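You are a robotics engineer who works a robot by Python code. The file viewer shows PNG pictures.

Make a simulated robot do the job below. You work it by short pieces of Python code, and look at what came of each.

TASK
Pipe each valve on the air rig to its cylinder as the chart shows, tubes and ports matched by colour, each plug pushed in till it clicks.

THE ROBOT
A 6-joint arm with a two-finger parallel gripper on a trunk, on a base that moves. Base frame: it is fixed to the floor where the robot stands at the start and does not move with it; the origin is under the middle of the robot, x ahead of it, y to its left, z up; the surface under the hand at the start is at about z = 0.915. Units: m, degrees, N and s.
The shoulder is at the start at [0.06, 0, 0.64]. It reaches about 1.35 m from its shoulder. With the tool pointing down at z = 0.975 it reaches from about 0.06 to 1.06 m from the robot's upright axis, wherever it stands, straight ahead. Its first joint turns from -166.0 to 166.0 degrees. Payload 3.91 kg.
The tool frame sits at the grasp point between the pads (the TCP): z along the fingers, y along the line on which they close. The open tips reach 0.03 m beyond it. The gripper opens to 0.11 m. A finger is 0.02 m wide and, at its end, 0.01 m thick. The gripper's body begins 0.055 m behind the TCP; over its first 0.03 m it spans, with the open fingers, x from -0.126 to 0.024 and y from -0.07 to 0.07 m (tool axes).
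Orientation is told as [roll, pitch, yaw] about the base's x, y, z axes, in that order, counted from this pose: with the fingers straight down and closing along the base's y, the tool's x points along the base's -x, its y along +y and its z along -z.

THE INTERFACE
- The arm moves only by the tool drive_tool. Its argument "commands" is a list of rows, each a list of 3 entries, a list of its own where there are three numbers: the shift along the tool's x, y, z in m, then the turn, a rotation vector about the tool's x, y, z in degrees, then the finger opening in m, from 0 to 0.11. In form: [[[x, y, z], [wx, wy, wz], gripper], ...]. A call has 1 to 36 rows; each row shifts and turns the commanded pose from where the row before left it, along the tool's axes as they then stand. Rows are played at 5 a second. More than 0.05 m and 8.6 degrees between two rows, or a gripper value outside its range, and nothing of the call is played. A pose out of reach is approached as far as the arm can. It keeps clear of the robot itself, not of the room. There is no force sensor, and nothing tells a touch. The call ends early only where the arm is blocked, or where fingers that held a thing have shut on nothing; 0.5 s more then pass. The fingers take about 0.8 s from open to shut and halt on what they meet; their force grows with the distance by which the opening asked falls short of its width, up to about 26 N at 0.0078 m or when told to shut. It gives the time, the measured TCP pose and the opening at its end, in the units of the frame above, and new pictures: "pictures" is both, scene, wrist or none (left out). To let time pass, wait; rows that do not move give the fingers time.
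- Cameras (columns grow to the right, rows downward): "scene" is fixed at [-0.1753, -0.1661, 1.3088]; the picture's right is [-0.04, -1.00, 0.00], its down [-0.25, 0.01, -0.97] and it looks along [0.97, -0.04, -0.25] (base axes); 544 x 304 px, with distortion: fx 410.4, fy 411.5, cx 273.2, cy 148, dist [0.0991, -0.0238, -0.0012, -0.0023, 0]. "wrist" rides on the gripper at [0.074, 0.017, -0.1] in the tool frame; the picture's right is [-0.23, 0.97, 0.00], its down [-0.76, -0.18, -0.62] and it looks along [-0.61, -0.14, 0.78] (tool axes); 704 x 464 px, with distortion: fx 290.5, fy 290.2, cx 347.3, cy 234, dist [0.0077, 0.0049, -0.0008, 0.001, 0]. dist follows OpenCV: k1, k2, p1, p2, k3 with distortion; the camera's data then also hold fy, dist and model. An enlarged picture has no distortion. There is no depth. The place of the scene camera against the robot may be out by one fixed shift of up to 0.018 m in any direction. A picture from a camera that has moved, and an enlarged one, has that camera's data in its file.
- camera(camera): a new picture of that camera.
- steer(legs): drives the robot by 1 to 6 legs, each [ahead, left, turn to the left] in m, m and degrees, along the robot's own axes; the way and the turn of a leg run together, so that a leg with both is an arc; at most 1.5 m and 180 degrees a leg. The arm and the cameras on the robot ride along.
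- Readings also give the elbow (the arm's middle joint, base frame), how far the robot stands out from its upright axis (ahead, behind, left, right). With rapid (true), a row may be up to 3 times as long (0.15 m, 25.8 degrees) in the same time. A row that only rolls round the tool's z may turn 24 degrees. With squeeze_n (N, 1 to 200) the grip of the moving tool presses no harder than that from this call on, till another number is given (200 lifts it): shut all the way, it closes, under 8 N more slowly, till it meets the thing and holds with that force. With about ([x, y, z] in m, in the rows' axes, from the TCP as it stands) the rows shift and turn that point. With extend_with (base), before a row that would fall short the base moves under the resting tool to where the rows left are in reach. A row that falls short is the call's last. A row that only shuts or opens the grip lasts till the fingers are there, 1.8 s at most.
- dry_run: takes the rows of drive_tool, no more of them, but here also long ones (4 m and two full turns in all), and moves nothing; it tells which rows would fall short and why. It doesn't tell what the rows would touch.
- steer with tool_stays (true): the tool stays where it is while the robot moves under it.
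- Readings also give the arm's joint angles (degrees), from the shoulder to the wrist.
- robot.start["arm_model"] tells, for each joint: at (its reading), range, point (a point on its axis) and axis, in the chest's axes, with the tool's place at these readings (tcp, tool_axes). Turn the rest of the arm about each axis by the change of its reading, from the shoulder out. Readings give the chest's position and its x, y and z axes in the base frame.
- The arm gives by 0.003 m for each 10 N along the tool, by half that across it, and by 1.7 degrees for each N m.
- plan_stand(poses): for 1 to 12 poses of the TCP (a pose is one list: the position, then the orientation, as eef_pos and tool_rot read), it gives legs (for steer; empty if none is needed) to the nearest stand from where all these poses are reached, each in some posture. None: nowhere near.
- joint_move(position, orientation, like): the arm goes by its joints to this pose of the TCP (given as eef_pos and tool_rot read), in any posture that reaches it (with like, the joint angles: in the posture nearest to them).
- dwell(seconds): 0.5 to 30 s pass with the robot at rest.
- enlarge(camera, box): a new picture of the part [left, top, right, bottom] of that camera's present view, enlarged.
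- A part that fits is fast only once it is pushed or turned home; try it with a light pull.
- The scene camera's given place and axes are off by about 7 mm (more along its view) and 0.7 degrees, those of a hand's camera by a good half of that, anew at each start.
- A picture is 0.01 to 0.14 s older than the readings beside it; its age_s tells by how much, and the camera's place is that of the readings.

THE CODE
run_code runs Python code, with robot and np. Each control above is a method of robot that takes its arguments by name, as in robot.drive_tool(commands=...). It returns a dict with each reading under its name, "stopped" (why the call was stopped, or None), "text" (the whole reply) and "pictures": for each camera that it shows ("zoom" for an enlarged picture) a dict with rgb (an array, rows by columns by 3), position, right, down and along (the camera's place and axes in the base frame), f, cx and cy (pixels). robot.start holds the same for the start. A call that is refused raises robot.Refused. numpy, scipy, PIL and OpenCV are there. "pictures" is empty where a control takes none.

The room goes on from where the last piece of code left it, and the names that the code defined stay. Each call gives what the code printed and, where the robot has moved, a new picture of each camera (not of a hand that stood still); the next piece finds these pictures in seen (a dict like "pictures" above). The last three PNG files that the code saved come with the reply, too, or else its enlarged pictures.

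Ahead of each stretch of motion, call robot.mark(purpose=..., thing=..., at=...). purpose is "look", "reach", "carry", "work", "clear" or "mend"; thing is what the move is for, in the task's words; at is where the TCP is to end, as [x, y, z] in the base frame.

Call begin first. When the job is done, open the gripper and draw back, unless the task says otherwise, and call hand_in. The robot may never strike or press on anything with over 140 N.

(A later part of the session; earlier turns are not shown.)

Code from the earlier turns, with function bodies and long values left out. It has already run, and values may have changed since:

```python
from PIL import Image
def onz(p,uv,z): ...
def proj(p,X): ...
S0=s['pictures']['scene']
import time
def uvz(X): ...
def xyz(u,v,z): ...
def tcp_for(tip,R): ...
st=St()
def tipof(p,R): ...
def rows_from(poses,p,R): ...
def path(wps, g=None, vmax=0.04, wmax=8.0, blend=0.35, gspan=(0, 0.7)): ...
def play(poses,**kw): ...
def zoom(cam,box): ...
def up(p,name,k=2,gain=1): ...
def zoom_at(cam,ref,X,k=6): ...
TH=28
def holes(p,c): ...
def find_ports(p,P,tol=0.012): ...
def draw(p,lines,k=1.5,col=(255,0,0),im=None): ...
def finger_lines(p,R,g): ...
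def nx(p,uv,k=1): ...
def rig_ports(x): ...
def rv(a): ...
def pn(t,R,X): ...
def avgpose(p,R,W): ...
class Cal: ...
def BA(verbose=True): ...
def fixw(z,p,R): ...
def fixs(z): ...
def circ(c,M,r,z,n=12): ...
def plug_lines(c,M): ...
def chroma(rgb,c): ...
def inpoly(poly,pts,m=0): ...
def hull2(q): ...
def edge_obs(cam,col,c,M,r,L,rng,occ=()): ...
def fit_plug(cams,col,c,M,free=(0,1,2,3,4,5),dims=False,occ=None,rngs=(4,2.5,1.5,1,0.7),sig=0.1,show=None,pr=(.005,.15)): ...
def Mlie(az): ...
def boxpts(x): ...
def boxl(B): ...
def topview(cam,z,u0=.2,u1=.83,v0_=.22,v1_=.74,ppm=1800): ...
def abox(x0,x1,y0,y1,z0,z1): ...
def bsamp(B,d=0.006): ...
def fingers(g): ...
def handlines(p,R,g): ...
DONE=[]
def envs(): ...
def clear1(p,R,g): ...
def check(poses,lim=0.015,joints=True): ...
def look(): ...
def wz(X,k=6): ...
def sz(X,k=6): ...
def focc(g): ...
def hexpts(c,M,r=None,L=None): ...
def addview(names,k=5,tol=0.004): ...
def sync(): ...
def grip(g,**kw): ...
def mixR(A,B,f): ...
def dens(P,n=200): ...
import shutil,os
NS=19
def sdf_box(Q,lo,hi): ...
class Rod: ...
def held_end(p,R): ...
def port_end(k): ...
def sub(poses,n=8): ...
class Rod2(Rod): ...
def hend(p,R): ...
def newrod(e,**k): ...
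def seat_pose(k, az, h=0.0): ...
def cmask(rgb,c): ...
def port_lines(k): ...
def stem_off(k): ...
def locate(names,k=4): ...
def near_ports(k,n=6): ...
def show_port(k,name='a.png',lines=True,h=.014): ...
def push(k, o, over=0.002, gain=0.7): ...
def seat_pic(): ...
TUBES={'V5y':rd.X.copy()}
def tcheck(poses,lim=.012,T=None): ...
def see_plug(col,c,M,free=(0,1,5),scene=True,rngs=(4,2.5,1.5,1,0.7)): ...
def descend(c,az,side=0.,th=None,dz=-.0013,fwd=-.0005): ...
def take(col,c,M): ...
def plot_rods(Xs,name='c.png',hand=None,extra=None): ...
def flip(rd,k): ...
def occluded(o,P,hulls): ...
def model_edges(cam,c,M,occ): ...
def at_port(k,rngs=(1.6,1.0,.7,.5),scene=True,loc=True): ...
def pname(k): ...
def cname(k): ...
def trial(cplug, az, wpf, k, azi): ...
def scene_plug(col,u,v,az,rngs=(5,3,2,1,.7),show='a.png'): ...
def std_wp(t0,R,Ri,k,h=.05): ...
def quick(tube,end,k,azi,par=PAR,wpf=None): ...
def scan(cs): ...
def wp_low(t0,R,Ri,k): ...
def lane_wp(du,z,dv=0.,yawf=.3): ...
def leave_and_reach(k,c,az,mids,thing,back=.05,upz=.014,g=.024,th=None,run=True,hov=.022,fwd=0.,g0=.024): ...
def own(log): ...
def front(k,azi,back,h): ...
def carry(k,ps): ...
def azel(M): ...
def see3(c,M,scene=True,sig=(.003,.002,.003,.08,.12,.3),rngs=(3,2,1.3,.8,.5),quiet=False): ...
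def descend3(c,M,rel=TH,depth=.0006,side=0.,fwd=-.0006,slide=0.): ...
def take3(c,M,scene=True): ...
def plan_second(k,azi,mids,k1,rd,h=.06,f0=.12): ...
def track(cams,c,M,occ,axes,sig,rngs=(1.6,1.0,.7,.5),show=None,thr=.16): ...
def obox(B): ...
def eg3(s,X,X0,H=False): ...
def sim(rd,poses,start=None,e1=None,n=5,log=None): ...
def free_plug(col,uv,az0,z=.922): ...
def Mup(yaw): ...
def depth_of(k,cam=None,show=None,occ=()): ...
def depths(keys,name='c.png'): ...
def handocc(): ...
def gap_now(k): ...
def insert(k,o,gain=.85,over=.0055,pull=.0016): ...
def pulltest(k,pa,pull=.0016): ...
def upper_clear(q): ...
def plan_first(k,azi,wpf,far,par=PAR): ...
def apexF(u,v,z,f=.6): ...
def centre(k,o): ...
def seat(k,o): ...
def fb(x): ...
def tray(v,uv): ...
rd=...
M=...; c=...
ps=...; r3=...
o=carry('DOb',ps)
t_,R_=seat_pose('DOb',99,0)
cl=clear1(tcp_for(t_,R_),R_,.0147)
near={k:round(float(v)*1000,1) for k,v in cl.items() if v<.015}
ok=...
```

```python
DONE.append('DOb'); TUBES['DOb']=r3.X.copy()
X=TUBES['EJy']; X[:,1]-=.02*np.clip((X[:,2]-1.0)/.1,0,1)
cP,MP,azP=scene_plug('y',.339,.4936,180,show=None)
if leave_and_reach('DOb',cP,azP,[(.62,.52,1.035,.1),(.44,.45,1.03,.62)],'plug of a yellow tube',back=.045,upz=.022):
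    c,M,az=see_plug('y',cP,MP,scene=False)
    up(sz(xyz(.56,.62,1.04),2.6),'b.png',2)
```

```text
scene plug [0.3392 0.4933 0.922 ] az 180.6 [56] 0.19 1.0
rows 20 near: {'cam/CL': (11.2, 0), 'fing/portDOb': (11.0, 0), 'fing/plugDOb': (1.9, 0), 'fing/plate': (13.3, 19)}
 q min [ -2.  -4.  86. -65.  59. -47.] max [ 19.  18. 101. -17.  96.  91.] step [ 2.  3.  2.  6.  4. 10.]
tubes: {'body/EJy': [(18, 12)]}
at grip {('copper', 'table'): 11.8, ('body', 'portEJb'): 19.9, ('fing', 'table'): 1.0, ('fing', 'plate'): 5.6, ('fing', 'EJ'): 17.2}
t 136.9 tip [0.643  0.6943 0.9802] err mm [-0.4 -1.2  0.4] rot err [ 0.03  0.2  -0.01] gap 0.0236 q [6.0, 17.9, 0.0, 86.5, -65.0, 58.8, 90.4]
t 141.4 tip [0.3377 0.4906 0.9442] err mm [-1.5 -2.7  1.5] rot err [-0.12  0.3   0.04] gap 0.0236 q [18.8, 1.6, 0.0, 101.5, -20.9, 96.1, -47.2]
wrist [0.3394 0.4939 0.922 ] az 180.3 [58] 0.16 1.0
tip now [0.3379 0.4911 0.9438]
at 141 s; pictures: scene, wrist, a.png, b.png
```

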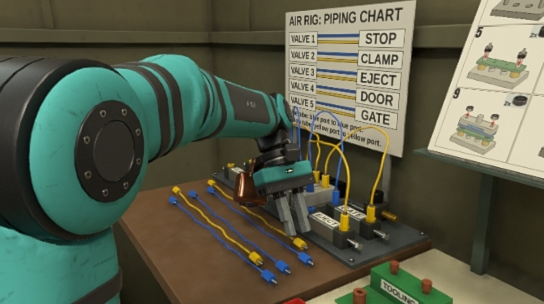

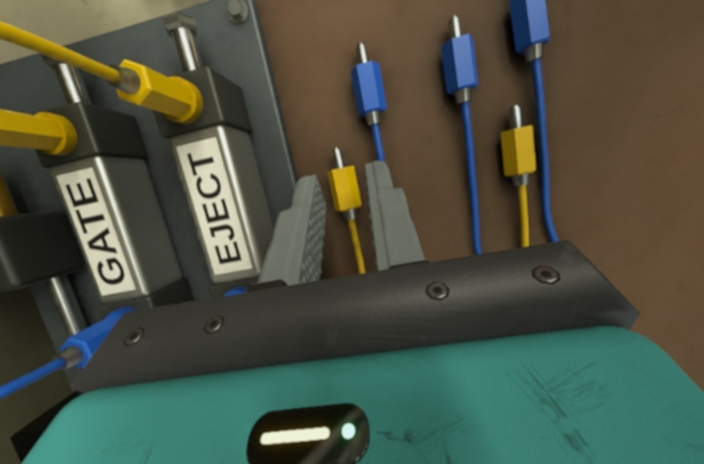

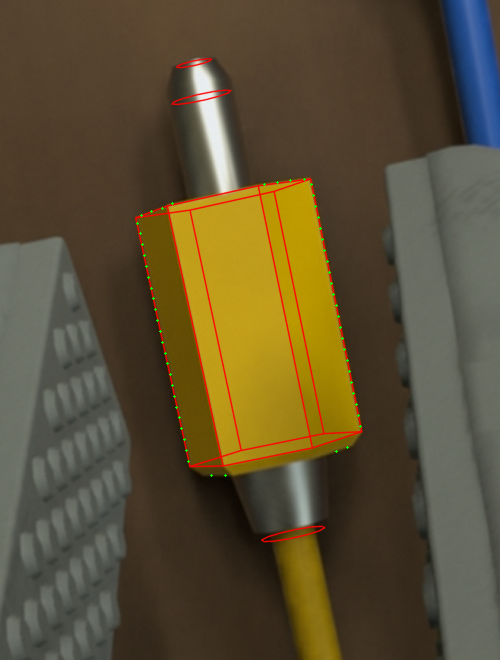

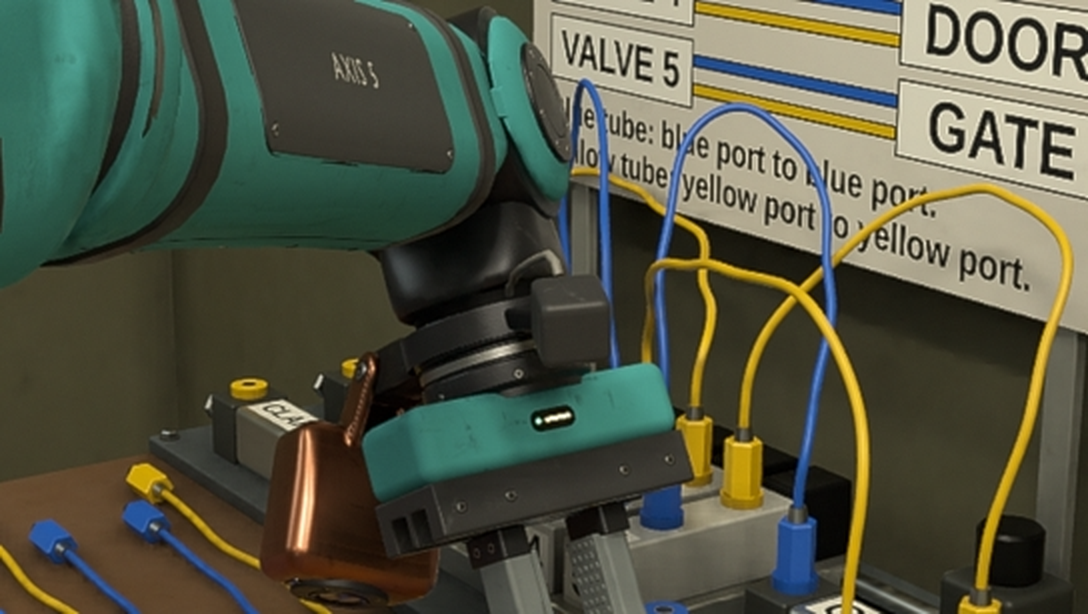

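```python
r=descend(c,az,dz=-.0008,fwd=-.001); ok=take('y',c,M)
def big(u1,u2,z=1.275,vl=.315):
    return lambda t0,R,Ri,k:[(t0+xyz(.008,-.008,.05),mixR(R,Ri,.03)),(xyz(.43,.46,1.13),mixR(R,Ri,.5)),(xyz(u1,.43,z),mixR(R,Ri,.9)),(xyz(u2,vl,z),Ri),(xyz(u2,vl,1.17),Ri),(xyz(.57,.41,1.07),Ri),(xyz(.58,.55,1.035),Ri)]
if ok:
    for u1,u2 in ((.52,.54),(.55,.58)):
        ps,rd,ok=plan_first('V1y',88,big(u1,u2),(.742,.496))
```

```text
rows 3 near: {'fing/plate': (5.0, 2), 'fing/table': (1.5, 2)}
t 142.6 tip [0.3419 0.4923 0.9226] err mm [ 1.5 -1.7  1.4] rot err [ 0.22 -0.1   0.14] gap 0.0235 q [18.7, 2.1, 0.0, 103.0, -20.8, 93.6, -46.7]
plug in tool [ 1.7449 -0.4719 31.3189] axis [0.8838 0.0021 0.4678] [59] 1.0 tip [0.3415 0.4926 0.9223]
t 143.1 tip [0.342  0.492  0.9223] err mm [ 1.6 -1.9  1.1] rot err [-0.03  0.    0.06] gap 0.0146 q [18.7, 2.1, 0.0, 103.1, -20.8, 93.6, -46.6]
rows 32 near: {'fing/valves': (9.7, 31), 'fing/vports': (3.7, 31)}
 q min [-21. -10.  84. -68.  47. -47.] max [ 19.   8. 105. -16.  96.  89.] step [5. 2. 5. 6. 4. 9.]
tubes: {}
[(0.744, 0.496, 0.922, 0, 0), (0.744, 0.496, 0.922, 360, 0), (0.727, 0.496, 0.926, 359, -21), (0.664, 0.496, 0.932, 2, -59), (0.577, 0.472, 0.967, 66, -90), (0.59, 0.384, 0.97, 66, -90), (0.599, 0.383, 0.932, 233, -62), (0.599, 0.39, 0.923, 254, -6), (0.601, 0.389, 0.922, 243, 0), (0.603, 0.389, 0.922, 233, 0), (0.603, 0.389, 0.922, 234, 0)]
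END (array([0.603, 0.388, 0.922]), 234, 0, -50)
{('copper', 'CL'): 14.8, ('copper', 'portCLb'): 35.2, ('copper', 'portCLy'): 39.7, ('bracket', 'CL'): 35.9}
own tube near {}
rows 32 near: {'fing/valves': (9.7, 31), 'fing/vports': (3.7, 31)}
 q min [-22.  -8.  82. -68.  47. -47.] max [ 19.   8. 105. -16.  96.  89.] step [5. 2. 5. 6. 4. 9.]
tubes: {}
[(0.744, 0.496, 0.922, 0, 0), (0.744, 0.496, 0.922, 360, 0), (0.728, 0.496, 0.926, 359, -21), (0.679, 0.496, 0.932, 2, -59), (0.606, 0.472, 0.967, 72, -90), (0.628, 0.385, 0.971, 69, -90), (0.638, 0.384, 0.933, 236, -65), (0.635, 0.391, 0.923, 271, -6), (0.639, 0.391, 0.922, 253, 0), (0.64, 0.39, 0.922, 244, 0), (0.641, 0.39, 0.922, 244, 0)]
END (array([0.641, 0.39 , 0.922]), 244, 0, -50)
{('copper', 'CL'): 2.9, ('copper', 'portCLb'): 42.8, ('copper', 'portCLy'): 18.5, ('copper', 'rodCL'): 29.0, ('bracket', 'CL'): 33.7, ('bracket', 'portCLy'): 34.2}
own tube near {}
at 143 s; pictures: scene, wrist, a.png
```

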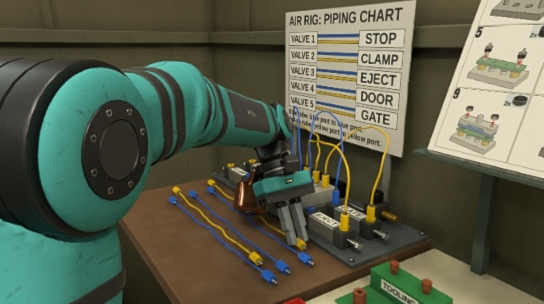

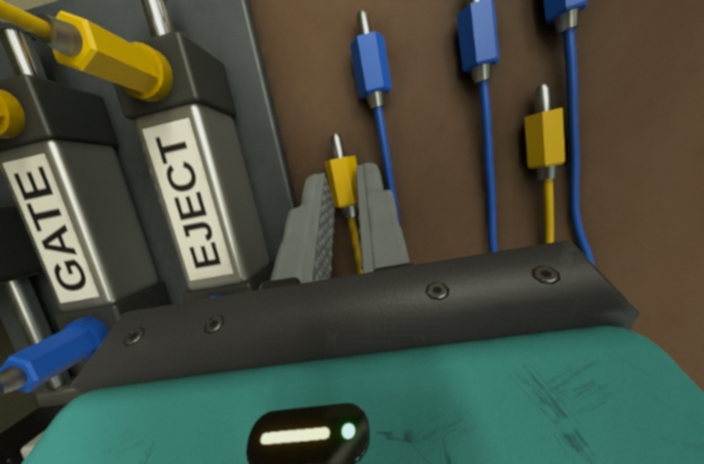

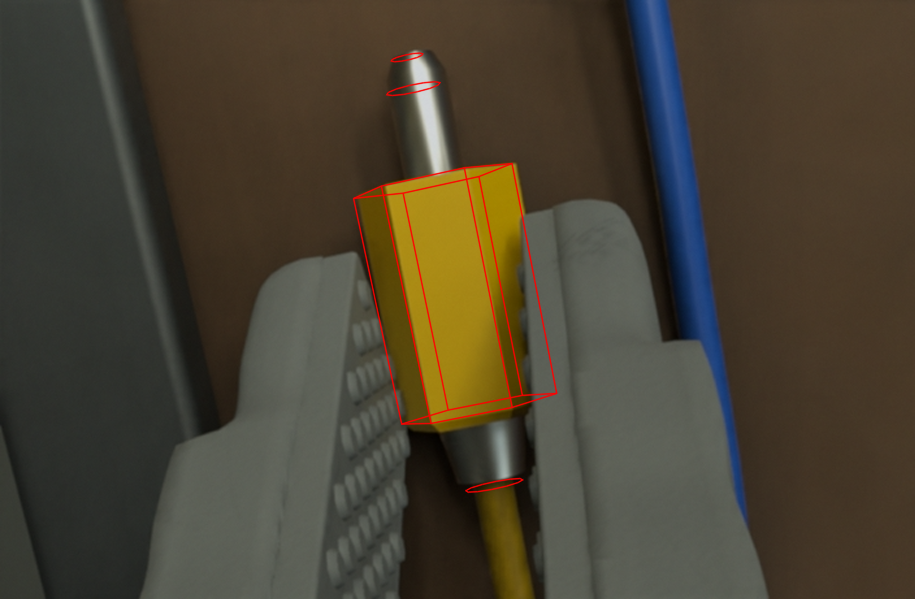

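```python
def big2(t0,R,Ri,k): return [(t0+xyz(.008,-.008,.05),mixR(R,Ri,.03)),(xyz(.42,.465,1.12),mixR(R,Ri,.45)),(xyz(.52,.41,1.255),mixR(R,Ri,.85)),(xyz(.555,.25,1.25),mixR(R,Ri,.92))]
ps,rd,ok=plan_first('V1y',88,lambda *a:big2(*a)+[(xyz(.555,.26,1.17),a[2]),(xyz(.57,.39,1.07),a[2]),(xyz(.58,.55,1.035),a[2])],(.742,.496))
if ok:
    Ri=seat_pose('V1y',88)[1]; psA=path(big2(tipof(st.cp,st.cR),st.cR,Ri,0),vmax=.035); psA=[(p,R,0.) for p,R,g in psA]
    robot.mark(purpose='carry',thing='yellow tube plug to valve 1 yellow port',at=tcp_for(*seat_pose('V1y',88)).tolist())
    r=play(psA); look()
```

```text
rows 33 near: {'fing/valves': (9.7, 32), 'fing/vports': (3.7, 32)}
 q min [-28.  -9.  85. -68.  47. -47.] max [ 19.   8. 106. -16.  96.  90.] step [5. 2. 5. 5. 4. 9.]
tubes: {}
[(0.744, 0.496, 0.922, 0, 0), (0.742, 0.496, 0.922, 359, 0), (0.724, 0.496, 0.927, 359, -23), (0.667, 0.492, 0.932, 7, -60), (0.587, 0.433, 0.951, 72, -90), (0.608, 0.328, 0.948, 71, -90), (0.618, 0.319, 0.932, 236, -59), (0.618, 0.325, 0.923, 254, -8), (0.62, 0.325, 0.922, 241, 0), (0.62, 0.325, 0.922, 245, 0), (0.617, 0.33, 0.922, 262, 0)]
END (array([0.617, 0.33 , 0.922]), 261, 0, -38)
{}
own tube near {'body': [30, 31, 32, 33, 34]}
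t 148.4 tip [0.5539 0.2529 1.2488] err mm [-1.1  2.9 -1.2] rot err [0.15 0.   0.22] gap 0.0146 q [-27.4, -8.6, 0.0, 87.8, -55.7, 90.0, 71.1]
at 148 s; pictures: scene, wrist
```

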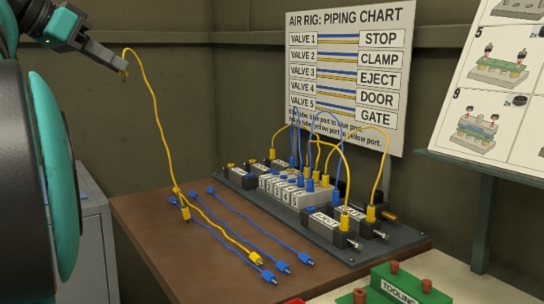

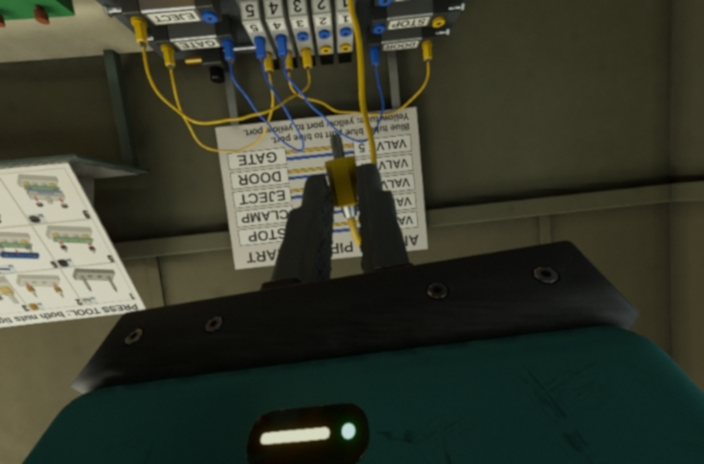

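```python
time.sleep(1.5)
S=robot.camera(camera='scene'); print(S.get('time')); up(S['pictures']['scene'],'a.png',2)
zC=sz(onz(fixs(S0),(182,208),.94),5); up(zC,'b.png',2)
look(); zW=fixw(zoom('wrist',[120,0,460,170]),st.ap,st.aR); up(zW['rgb'][::-1,::-1],'c.png',2,1.4)
```

```text
None
at 149 s; pictures: a.png, b.png, c.png
```

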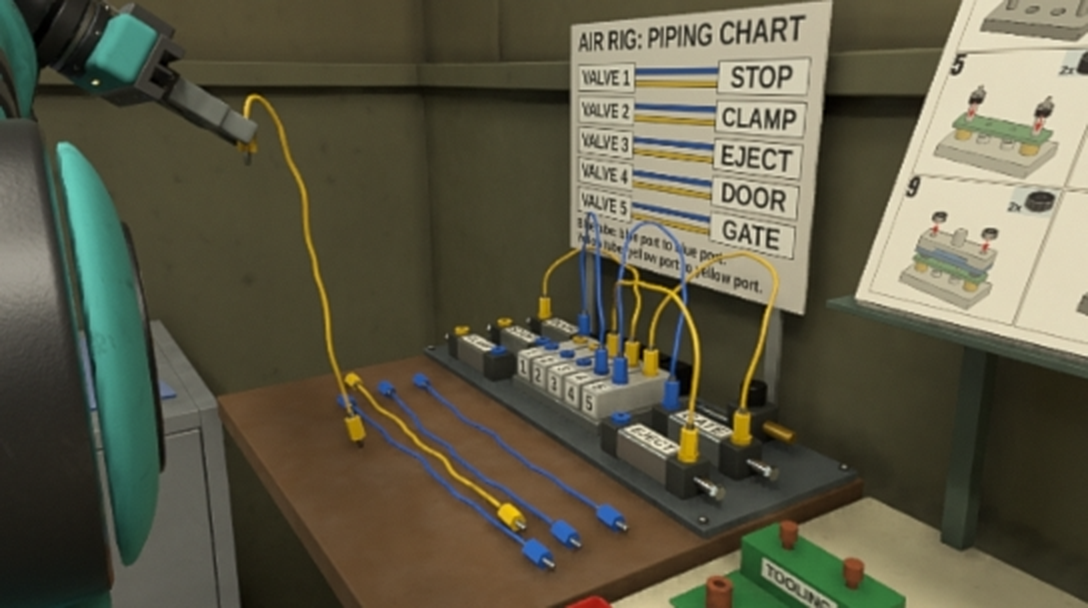

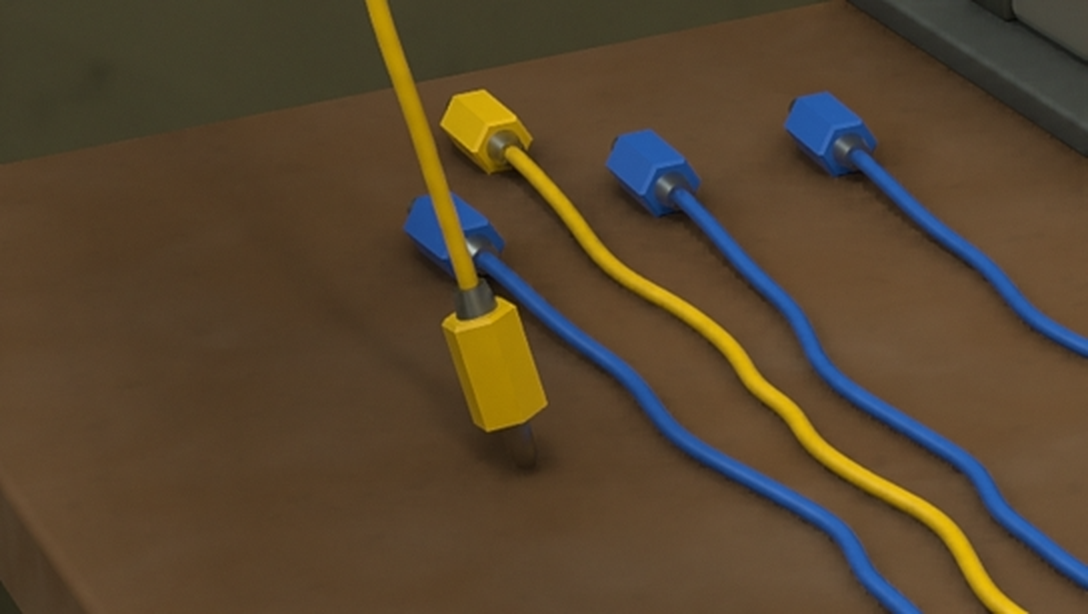

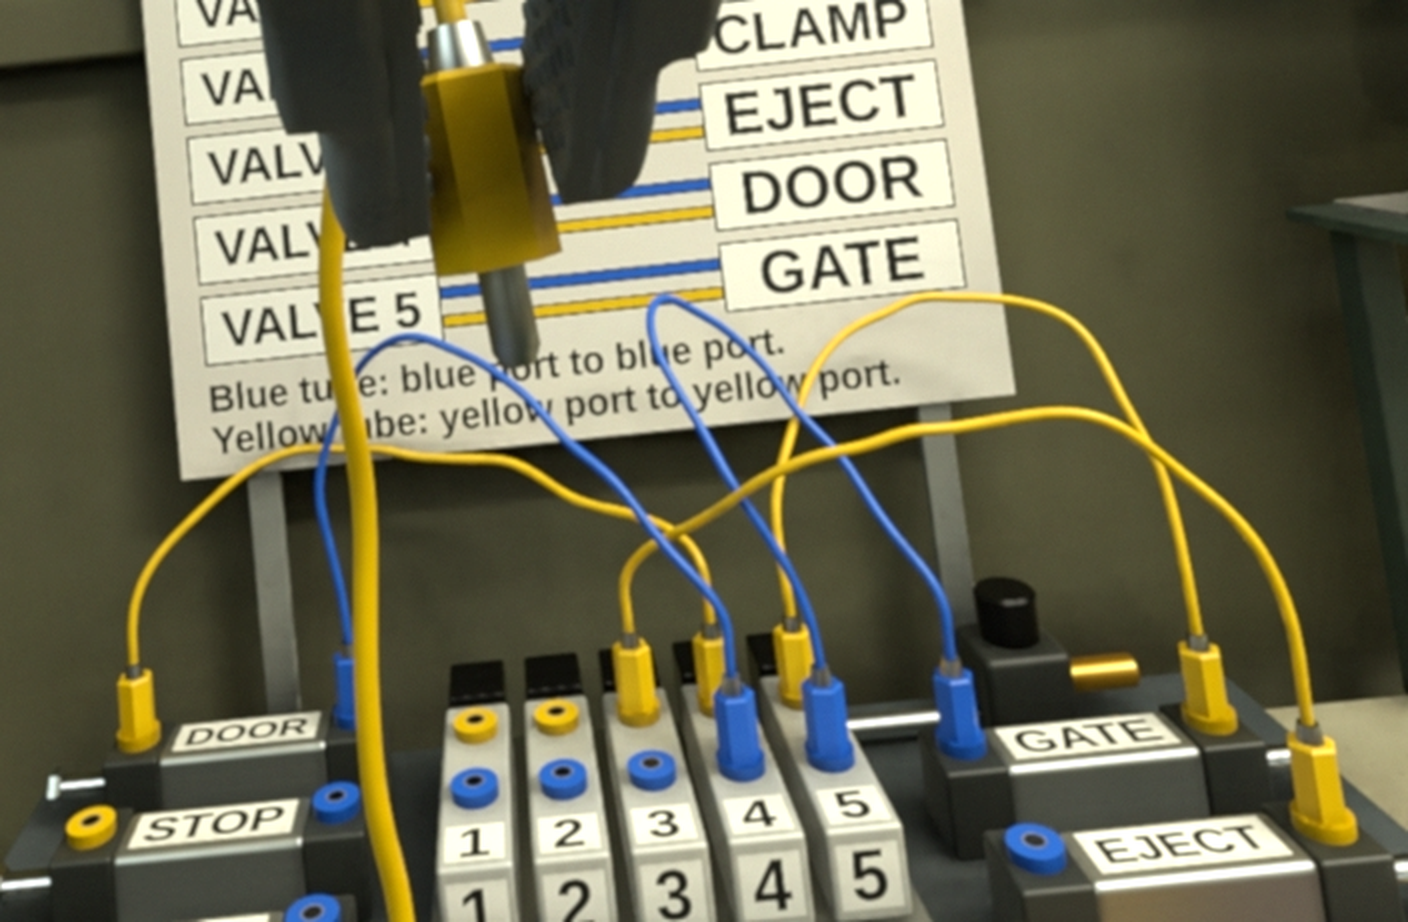

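```python
print(uvz(onz(zC,(263,233),.915)))
sync(); Ri=seat_pose('V1y',86)[1]
psB=path([(xyz(.60,.24,1.268),st.cR),(xyz(.64,.25,1.262),st.cR)],vmax=.02); psB=[(p,R,0.) for p,R,g in psB]
if check(psB):
    r=play(psB); time.sleep(1.5)
    zC=sz(xyz(.63,.33,.95),4); up(zC,'b.png',2)
```

```text
[0.5635 0.3408 0.915 ]
rows 6 near: {}
 q min [-29.  -9.  78. -56.  90.  70.] max [-27.   0.  88. -56.  92.  71.] step [1. 2. 2. 0. 1. 0.]
t 150.8 tip [0.641  0.2494 1.2637] err mm [ 1.  -0.6  1.7] rot err [-0.02  0.02  0.01] gap 0.0146 q [-28.3, 0.0, 0.0, 77.6, -55.9, 91.6, 70.4]
at 152 s; pictures: scene, wrist, b.png
```

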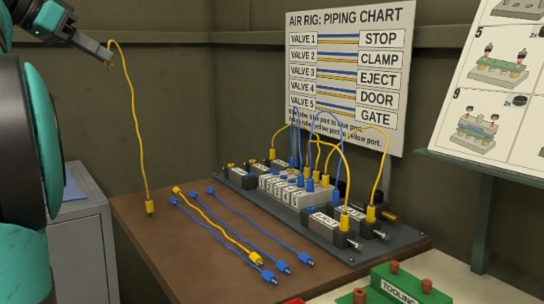

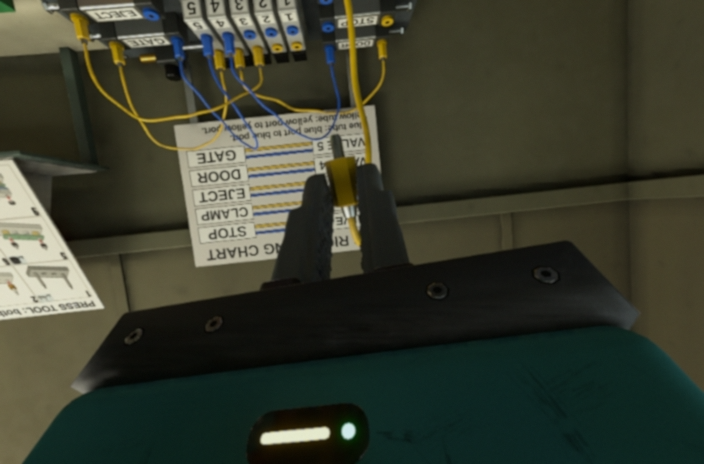

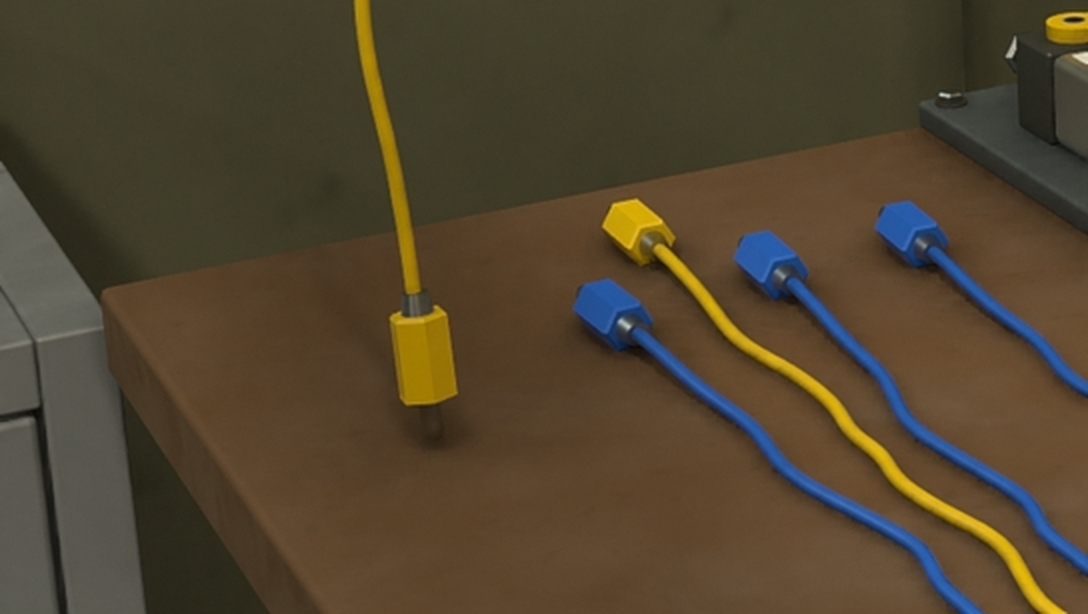

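```python
foot=uvz(onz(zC,(216,222),.915)); print(foot)
look(); sync(); e=hend(st.cp,st.cR); top=e[0][1]
PAR=dict(lam=.097,mp=.7,mu=.3)
G_=dens(np.array([top,top+[0,.004,.014],top+[0,.02,.012],top+[0,.035,-.04],(top+foot)/2+[0,.02,0],foot+[0,0,.04]]),400); dd=np.r_[0,np.cumsum(np.linalg.norm(np.diff(G_,axis=0),axis=1))]; print('len',dd[-1])
Xi=np.vstack([e[0][0],np.array([np.interp(np.linspace(0,dd[-1],NS+1),dd,G_[:,k]) for k in range(3)]).T,foot+[0,0,.009]])
rd0=Rod2(Xi,**PAR)
for i in range(3): rd0.step2(e)
ps=path([(xyz(.59,.31,1.225),mixR(st.cR,Ri,.3)),(xyz(.555,.43,1.11),mixR(st.cR,Ri,.8)),(xyz(.575,.55,1.04),Ri),seat_pose('V1y',86,.018)],vmax=.035); ps=[(p,R,0.) for p,R,g in ps]
pg=[(p,R,.0145) for p,R,g in ps]+[(tcp_for(*seat_pose('V1y',86)),Ri,.0145)]
log=[]; rd=sim(rd0,pg,log=log); print([l[2] for l in log[::3]],rd.plug()); own(log); ok=check(pg); tcheck(pg); plot_rods([rd.X],hand=pg[-1])
if ok: o=carry('V1y',ps)
```

```text
[0.6327 0.2981 0.915 ]
len 0.37717567330134844
[(array([0.675, 0.299, 0.941]), 328, -90, 0), (array([0.666, 0.318, 0.933]), 265, -66, -29), (array([0.665, 0.325, 0.926]), 270, -21, -36), (array([0.667, 0.326, 0.922]), 265, -1, -78), (array([0.667, 0.326, 0.922]), 262, 0, -100), (array([0.664, 0.327, 0.922]), 275, -1, -90)] (array([0.664, 0.328, 0.922]), 275, 0, -84)
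own tube near {'body': [14, 15, 16, 17]}
rows 17 near: {'fing/vports': (4.7, 16), 'fing/valves': (10.7, 16)}
 q min [-28.  -7.  78. -68.  45.  70.] max [  8.   7. 103. -56.  92.  87.] step [3. 2. 4. 2. 4. 2.]
tubes: {}
t 159.5 tip [0.5843 0.6446 1.0118] err mm [0.2 0.3 1.3] rot err [-0.3   0.21  0.  ] gap 0.0146 q [7.7, 6.6, 0.0, 98.5, -65.5, 45.7, 84.3]
located by ['V1y', 'V2y', 'V1b', 'V2b', 'V3b'] shift [-0.48 -0.06 -0.11] [ 0.   -0.04  0.01] max res 0.3
in-hand change mm [ 0.16 -0.19 -0.03] deg [ 0.7  0.5 -0.4] [141, 73] 0.98
stem tip off [ 0.38 -0.28  7.19] axis [ 0.011 -0.016 -1.   ]
at 159 s; pictures: scene, wrist, c.png, b.png, a.png
```

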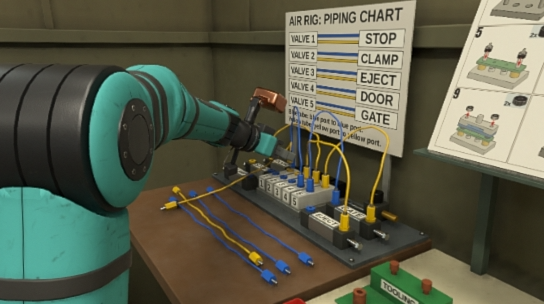

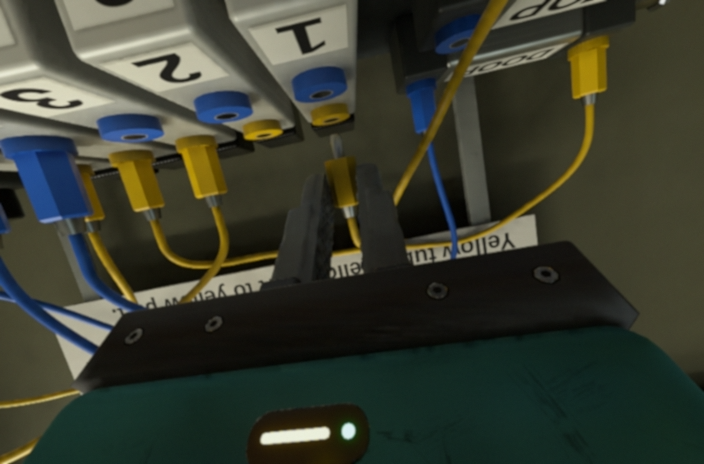

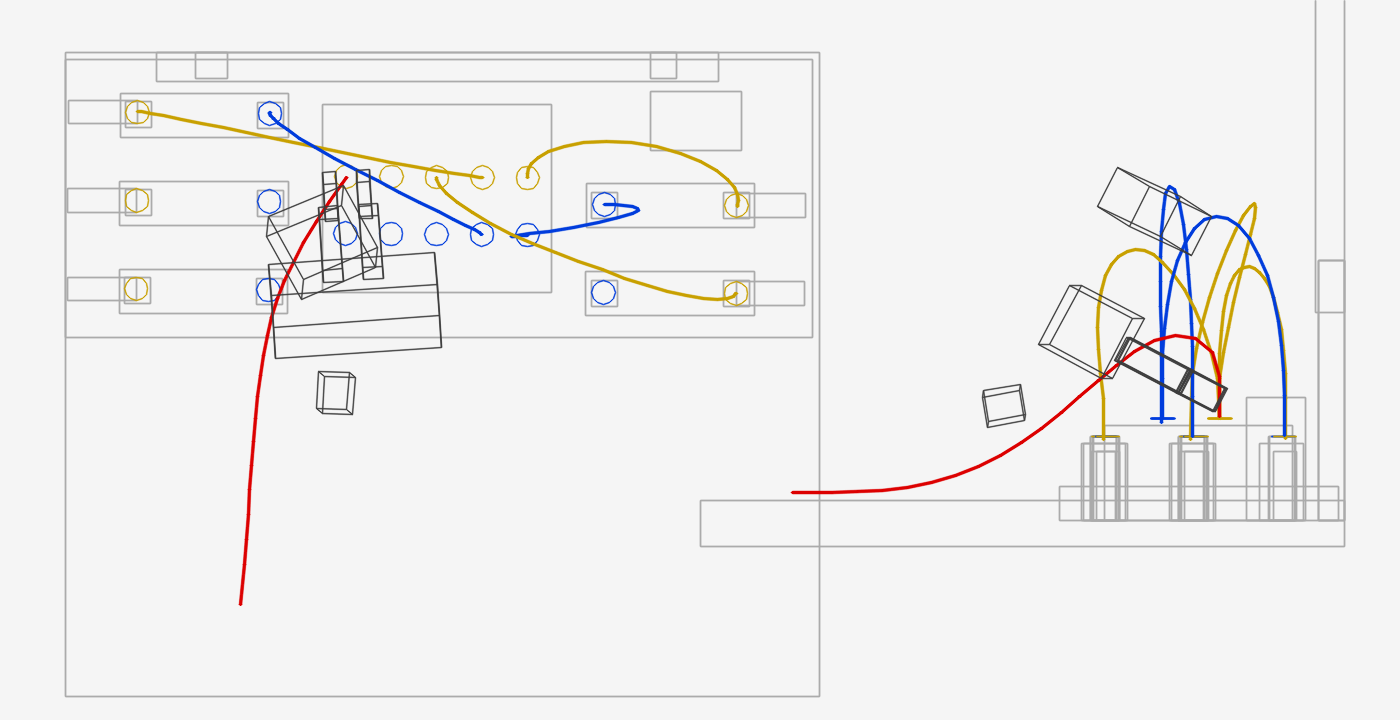

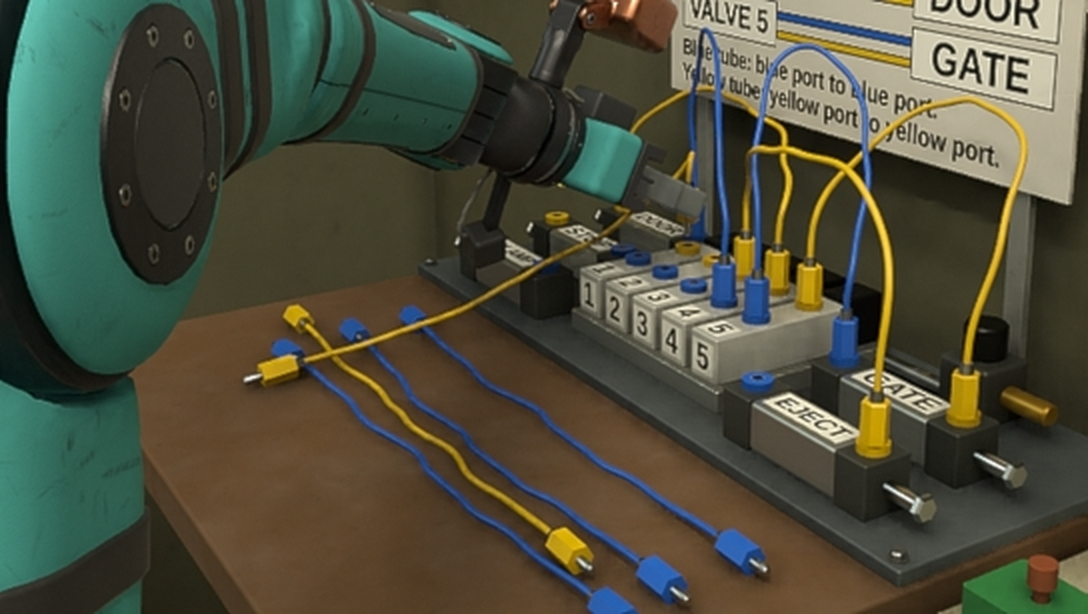

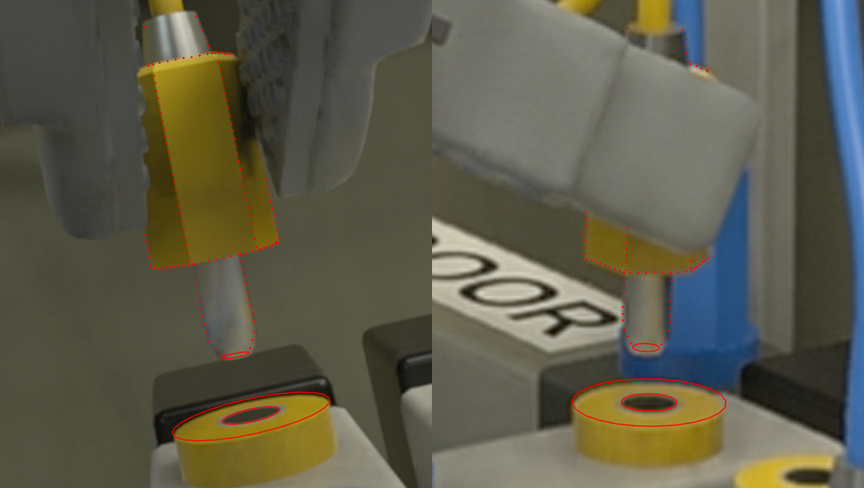

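```python
ok=seat('V1y',o)
cP,MP=free_plug('y',(171,205),275)
Image.fromarray(topview(st.zC,.922,.60,.76,.30,.44,5000)).save('b.png')
```

```text
t 160.5 tip [0.5842 0.6436 1.    ] err mm [ 0.4 -1.3  0. ] rot err [ 0.11 -0.25  0.  ] gap 0.0146 q [7.6, 6.8, 0.0, 99.7, -67.2, 45.3, 86.4]
stem tip off [ 0.6  -1.19 -3.52] axis [ 0.011 -0.011 -1.   ]
t 161.3 tip [0.5834 0.6445 0.9918] err mm [-0.3 -0.3  4.9] rot err [-0.   -0.95  0.04] gap 0.0146 q [7.5, 7.0, 0.0, 100.6, -69.1, 44.8, 88.6]
stem tip off [  0.5   -0.27 -12.49] axis [ 0.012  0.    -1.   ]
scene gap -1.23 [65] 0.77
t 161.9 tip [0.5835 0.6448 0.9918] err mm [-0.3 -0.1 -2.3] rot err [ 0.13 -0.25 -0.09] gap 0.0146 q [7.6, 6.9, 0.0, 100.3, -67.8, 45.0, 87.3]
stem tip off [  0.15   0.08 -12.22] axis [ 0.009 -0.011 -1.   ]
scene gap -1.26 [55] 0.82
free plug [0.6543 0.3513 0.922 ] [272.3   6.4] roll 0.2 [188] 0.96
at 162 s; pictures: scene, wrist, a.png, c.png, b.png
```

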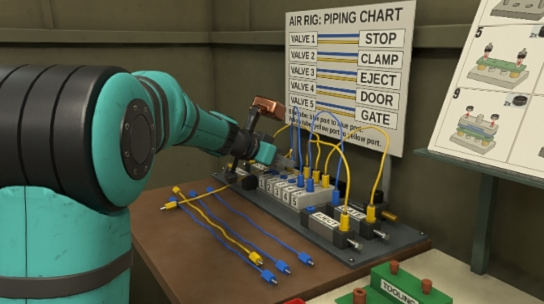

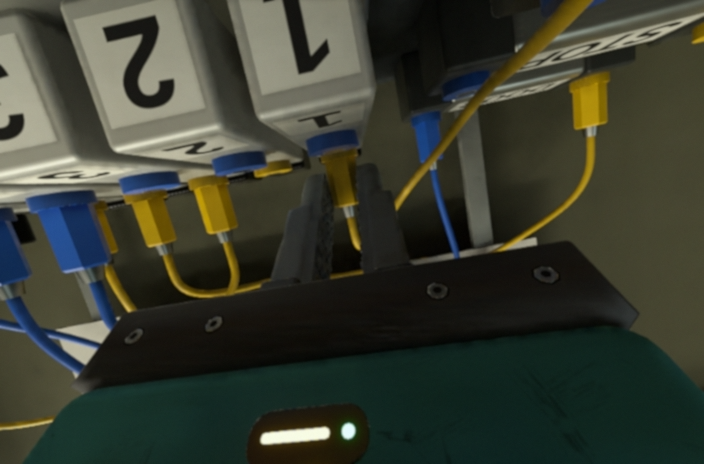

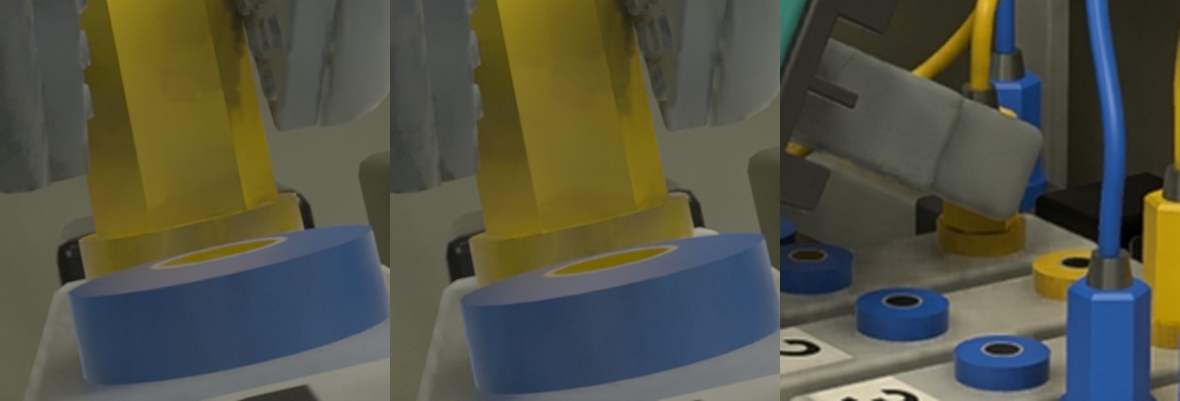

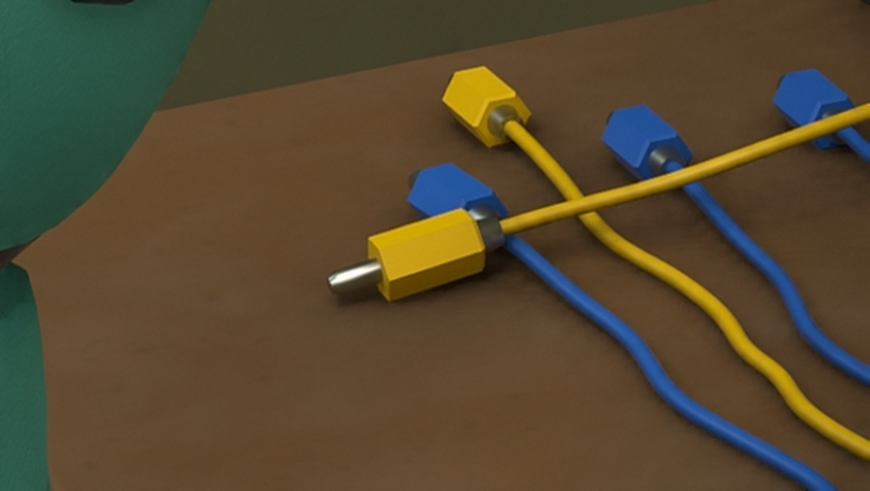

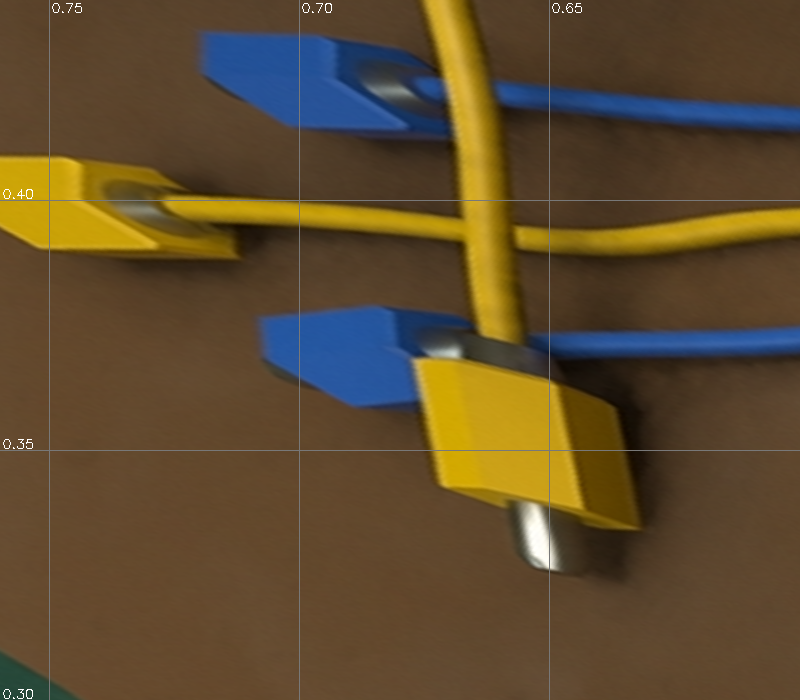

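```python
DONE.append('V1y'); TUBES['cur']=rd.X.copy(); azP,tlP=azel(MP); cP=onz(st.zC,proj(st.zC,cP)[0],.9231)
if leave_and_reach('V1y',cP,azP,[(.59,.50,1.045,.15),(.625,.38,1.04,.65)],'other plug of the yellow tube',back=.04,upz=.02,g0=.023,g=.023,th=TH-tlP):
    c,M=see3(cP,MP)
```

```text
rows 15 near: {'fing/valves': (14.6, 0), 'fing/vports': (8.6, 0), 'fing/plugV1y': (2.8, 0)}
 q min [ -2.   1.  84. -68.  45.  57.] max [  8.  13. 101.  18.  92.  87.] step [2. 2. 3. 8. 5. 4.]
tubes: {'fing/cur': [(0, 11)], 'copper/cur': [(14, 4)]}
at grip {('fing', 'table'): 3.1}
t 162.4 tip [0.5833 0.6438 0.9924] err mm [-0.5 -1.   0.1] rot err [-0.15  0.13  0.  ] gap 0.0227 q [7.6, 6.8, 0.0, 100.4, -67.7, 45.0, 87.1]
t 166.0 tip [0.6526 0.349  0.9448] err mm [ 0.8 -1.4  1. ] rot err [-0.08  0.03 -0.29] gap 0.0227 q [3.7, 12.1, 0.0, 87.3, 18.4, 92.1, 56.6]
plug [0.6533 0.3509 0.9223] az,tilt [271.8   6.5] roll -0.2 [172, 188] 0.97 | in tool [-9.6  0.7 49.9] [ 0.882 -0.004  0.471]
at 166 s; pictures: scene, wrist, a.png
```

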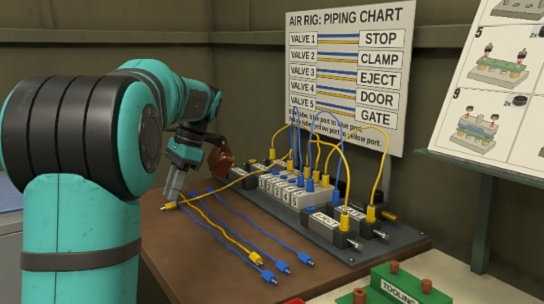

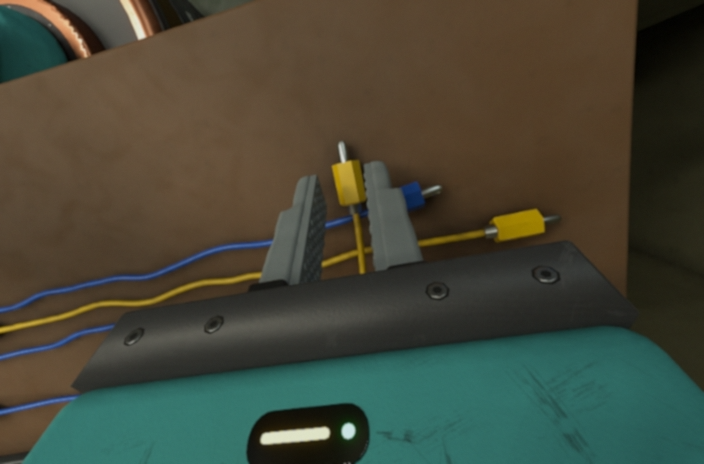

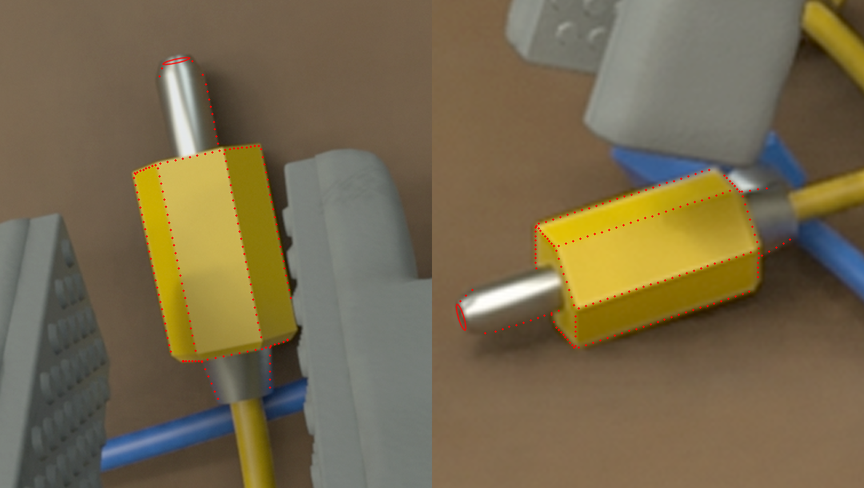

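```python
r=descend3(c,M,rel=29,depth=.0009,fwd=-.001,slide=.005,side=-.0008); ok=take3(c,M)
if ok:
    TUBES.pop('cur'); ps,r3,ok=plan_second('STy',110,[(.72,.51,1.03,.9),(.745,.60,1.01,1)],'V1y',rd,h=.04)
```

```text
rows 5 near: {'fing/table': (2.7, 2)}
t 167.3 tip [0.653  0.3528 0.9234] err mm [0.6 0.8 1.8] rot err [-0.14  0.07  0.34] gap 0.0227 q [4.0, 12.7, 0.0, 88.9, 18.9, 90.8, 55.7]
plug [0.6532 0.3509 0.9225] az,tilt [271.8   7. ] roll -0.0 [175, 113] 0.96 | in tool [ 0.8  0.6 31.3] [ 0.869 -0.004  0.494]
t 167.8 tip [0.6529 0.3529 0.9232] err mm [0.5 1.  1.7] rot err [-0.14  0.17  0.34] gap 0.0146 q [4.1, 12.7, 0.0, 88.9, 18.9, 90.9, 55.6]
plug [0.6525 0.3508 0.9224] az,tilt [272.5   6.7] roll 0.3 [128, 111] 0.96 | in tool [ 1.  -0.  31.3] [0.872 0.008 0.49 ]
rows 15 near: {'fing/ST': (8.1, 14), 'fing/portSTy': (2.6, 14)}
 q min [ -7.  12.  71. -62.  78.  56.] max [ 4. 28. 89. 19. 91. 95.] step [2. 3. 2. 8. 1. 4.]
tubes: {}
own tube near {'copper': [0]}
max span 0.29 start 0.295 twist 18
at 168 s; pictures: scene, wrist, a.png, c.png
```

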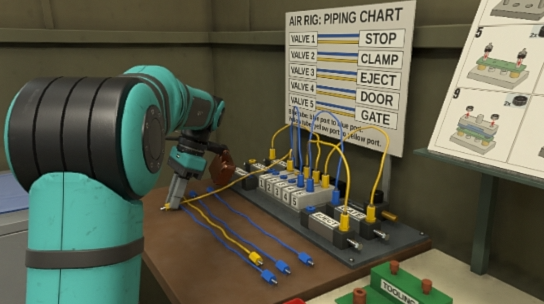

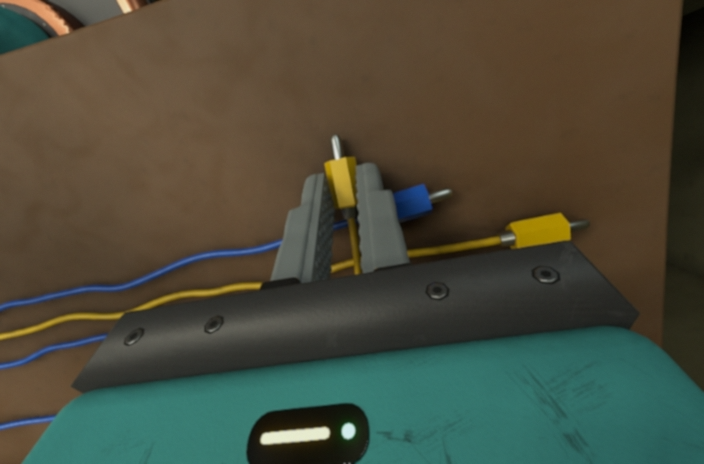

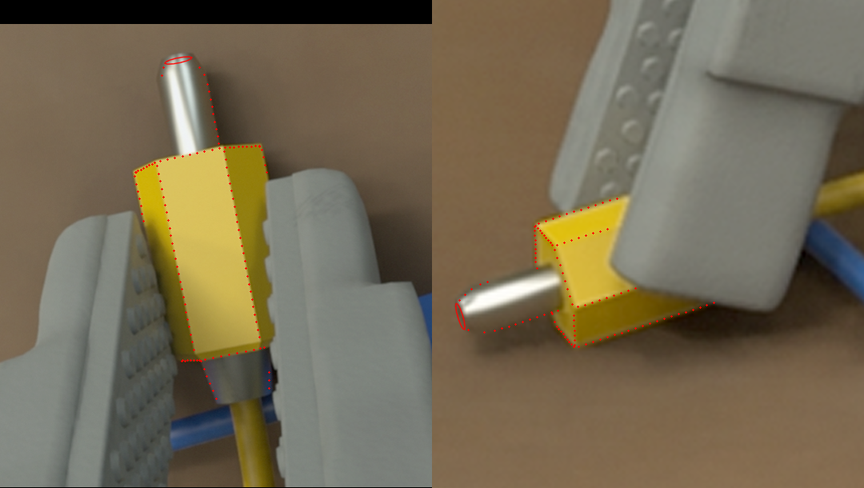

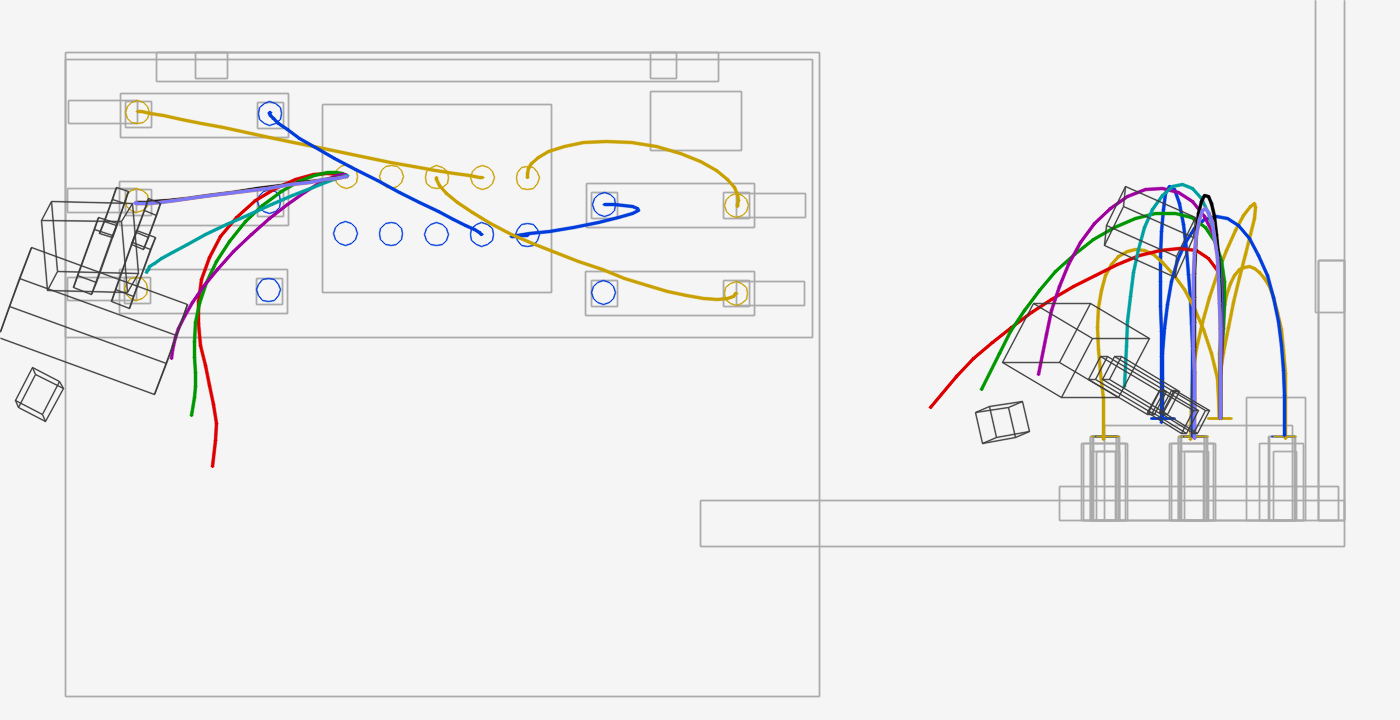

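```python
ps,r3,ok=plan_second('STy',102,[(.72,.51,1.03,.9),(.745,.60,1.01,1)],'V1y',rd,h=.04)
if ok: o=carry('STy',ps); up(sz(xyz(.64,.56,1.02),2.6),'b.png',2); os.remove('c.png')
```

```text
rows 15 near: {'fing/ST': (8.1, 14), 'fing/portSTy': (2.6, 14)}
 q min [ -7.  11.  75. -63.  70.  56.] max [ 4. 25. 89. 19. 91. 93.] step [2. 2. 2. 8. 2. 4.]
tubes: {}
own tube near {'copper': [0]}
max span 0.29 start 0.295 twist 26
t 171.3 tip [0.746  0.6255 0.9944] err mm [ 0.7 -0.  -1.4] rot err [ 0.   -0.13 -0.39] gap 0.0146 q [-2.4, 24.0, 0.0, 76.0, -62.5, 71.1, 91.0]
located by ['STy', 'CLy', 'STb', 'CLb'] shift [-0.85 -0.29 -0.14] [-0.03 -0.05  0.01] max res 0.3
in-hand change mm [ 0.09 -1.35 -0.08] deg [-0.3 -0.3  0.5] [134, 85] 0.91
stem tip off [ 0.24 -1.58  4.36] axis [-0.005  0.009 -1.   ]
at 171 s; pictures: scene, wrist, a.png, b.png
```

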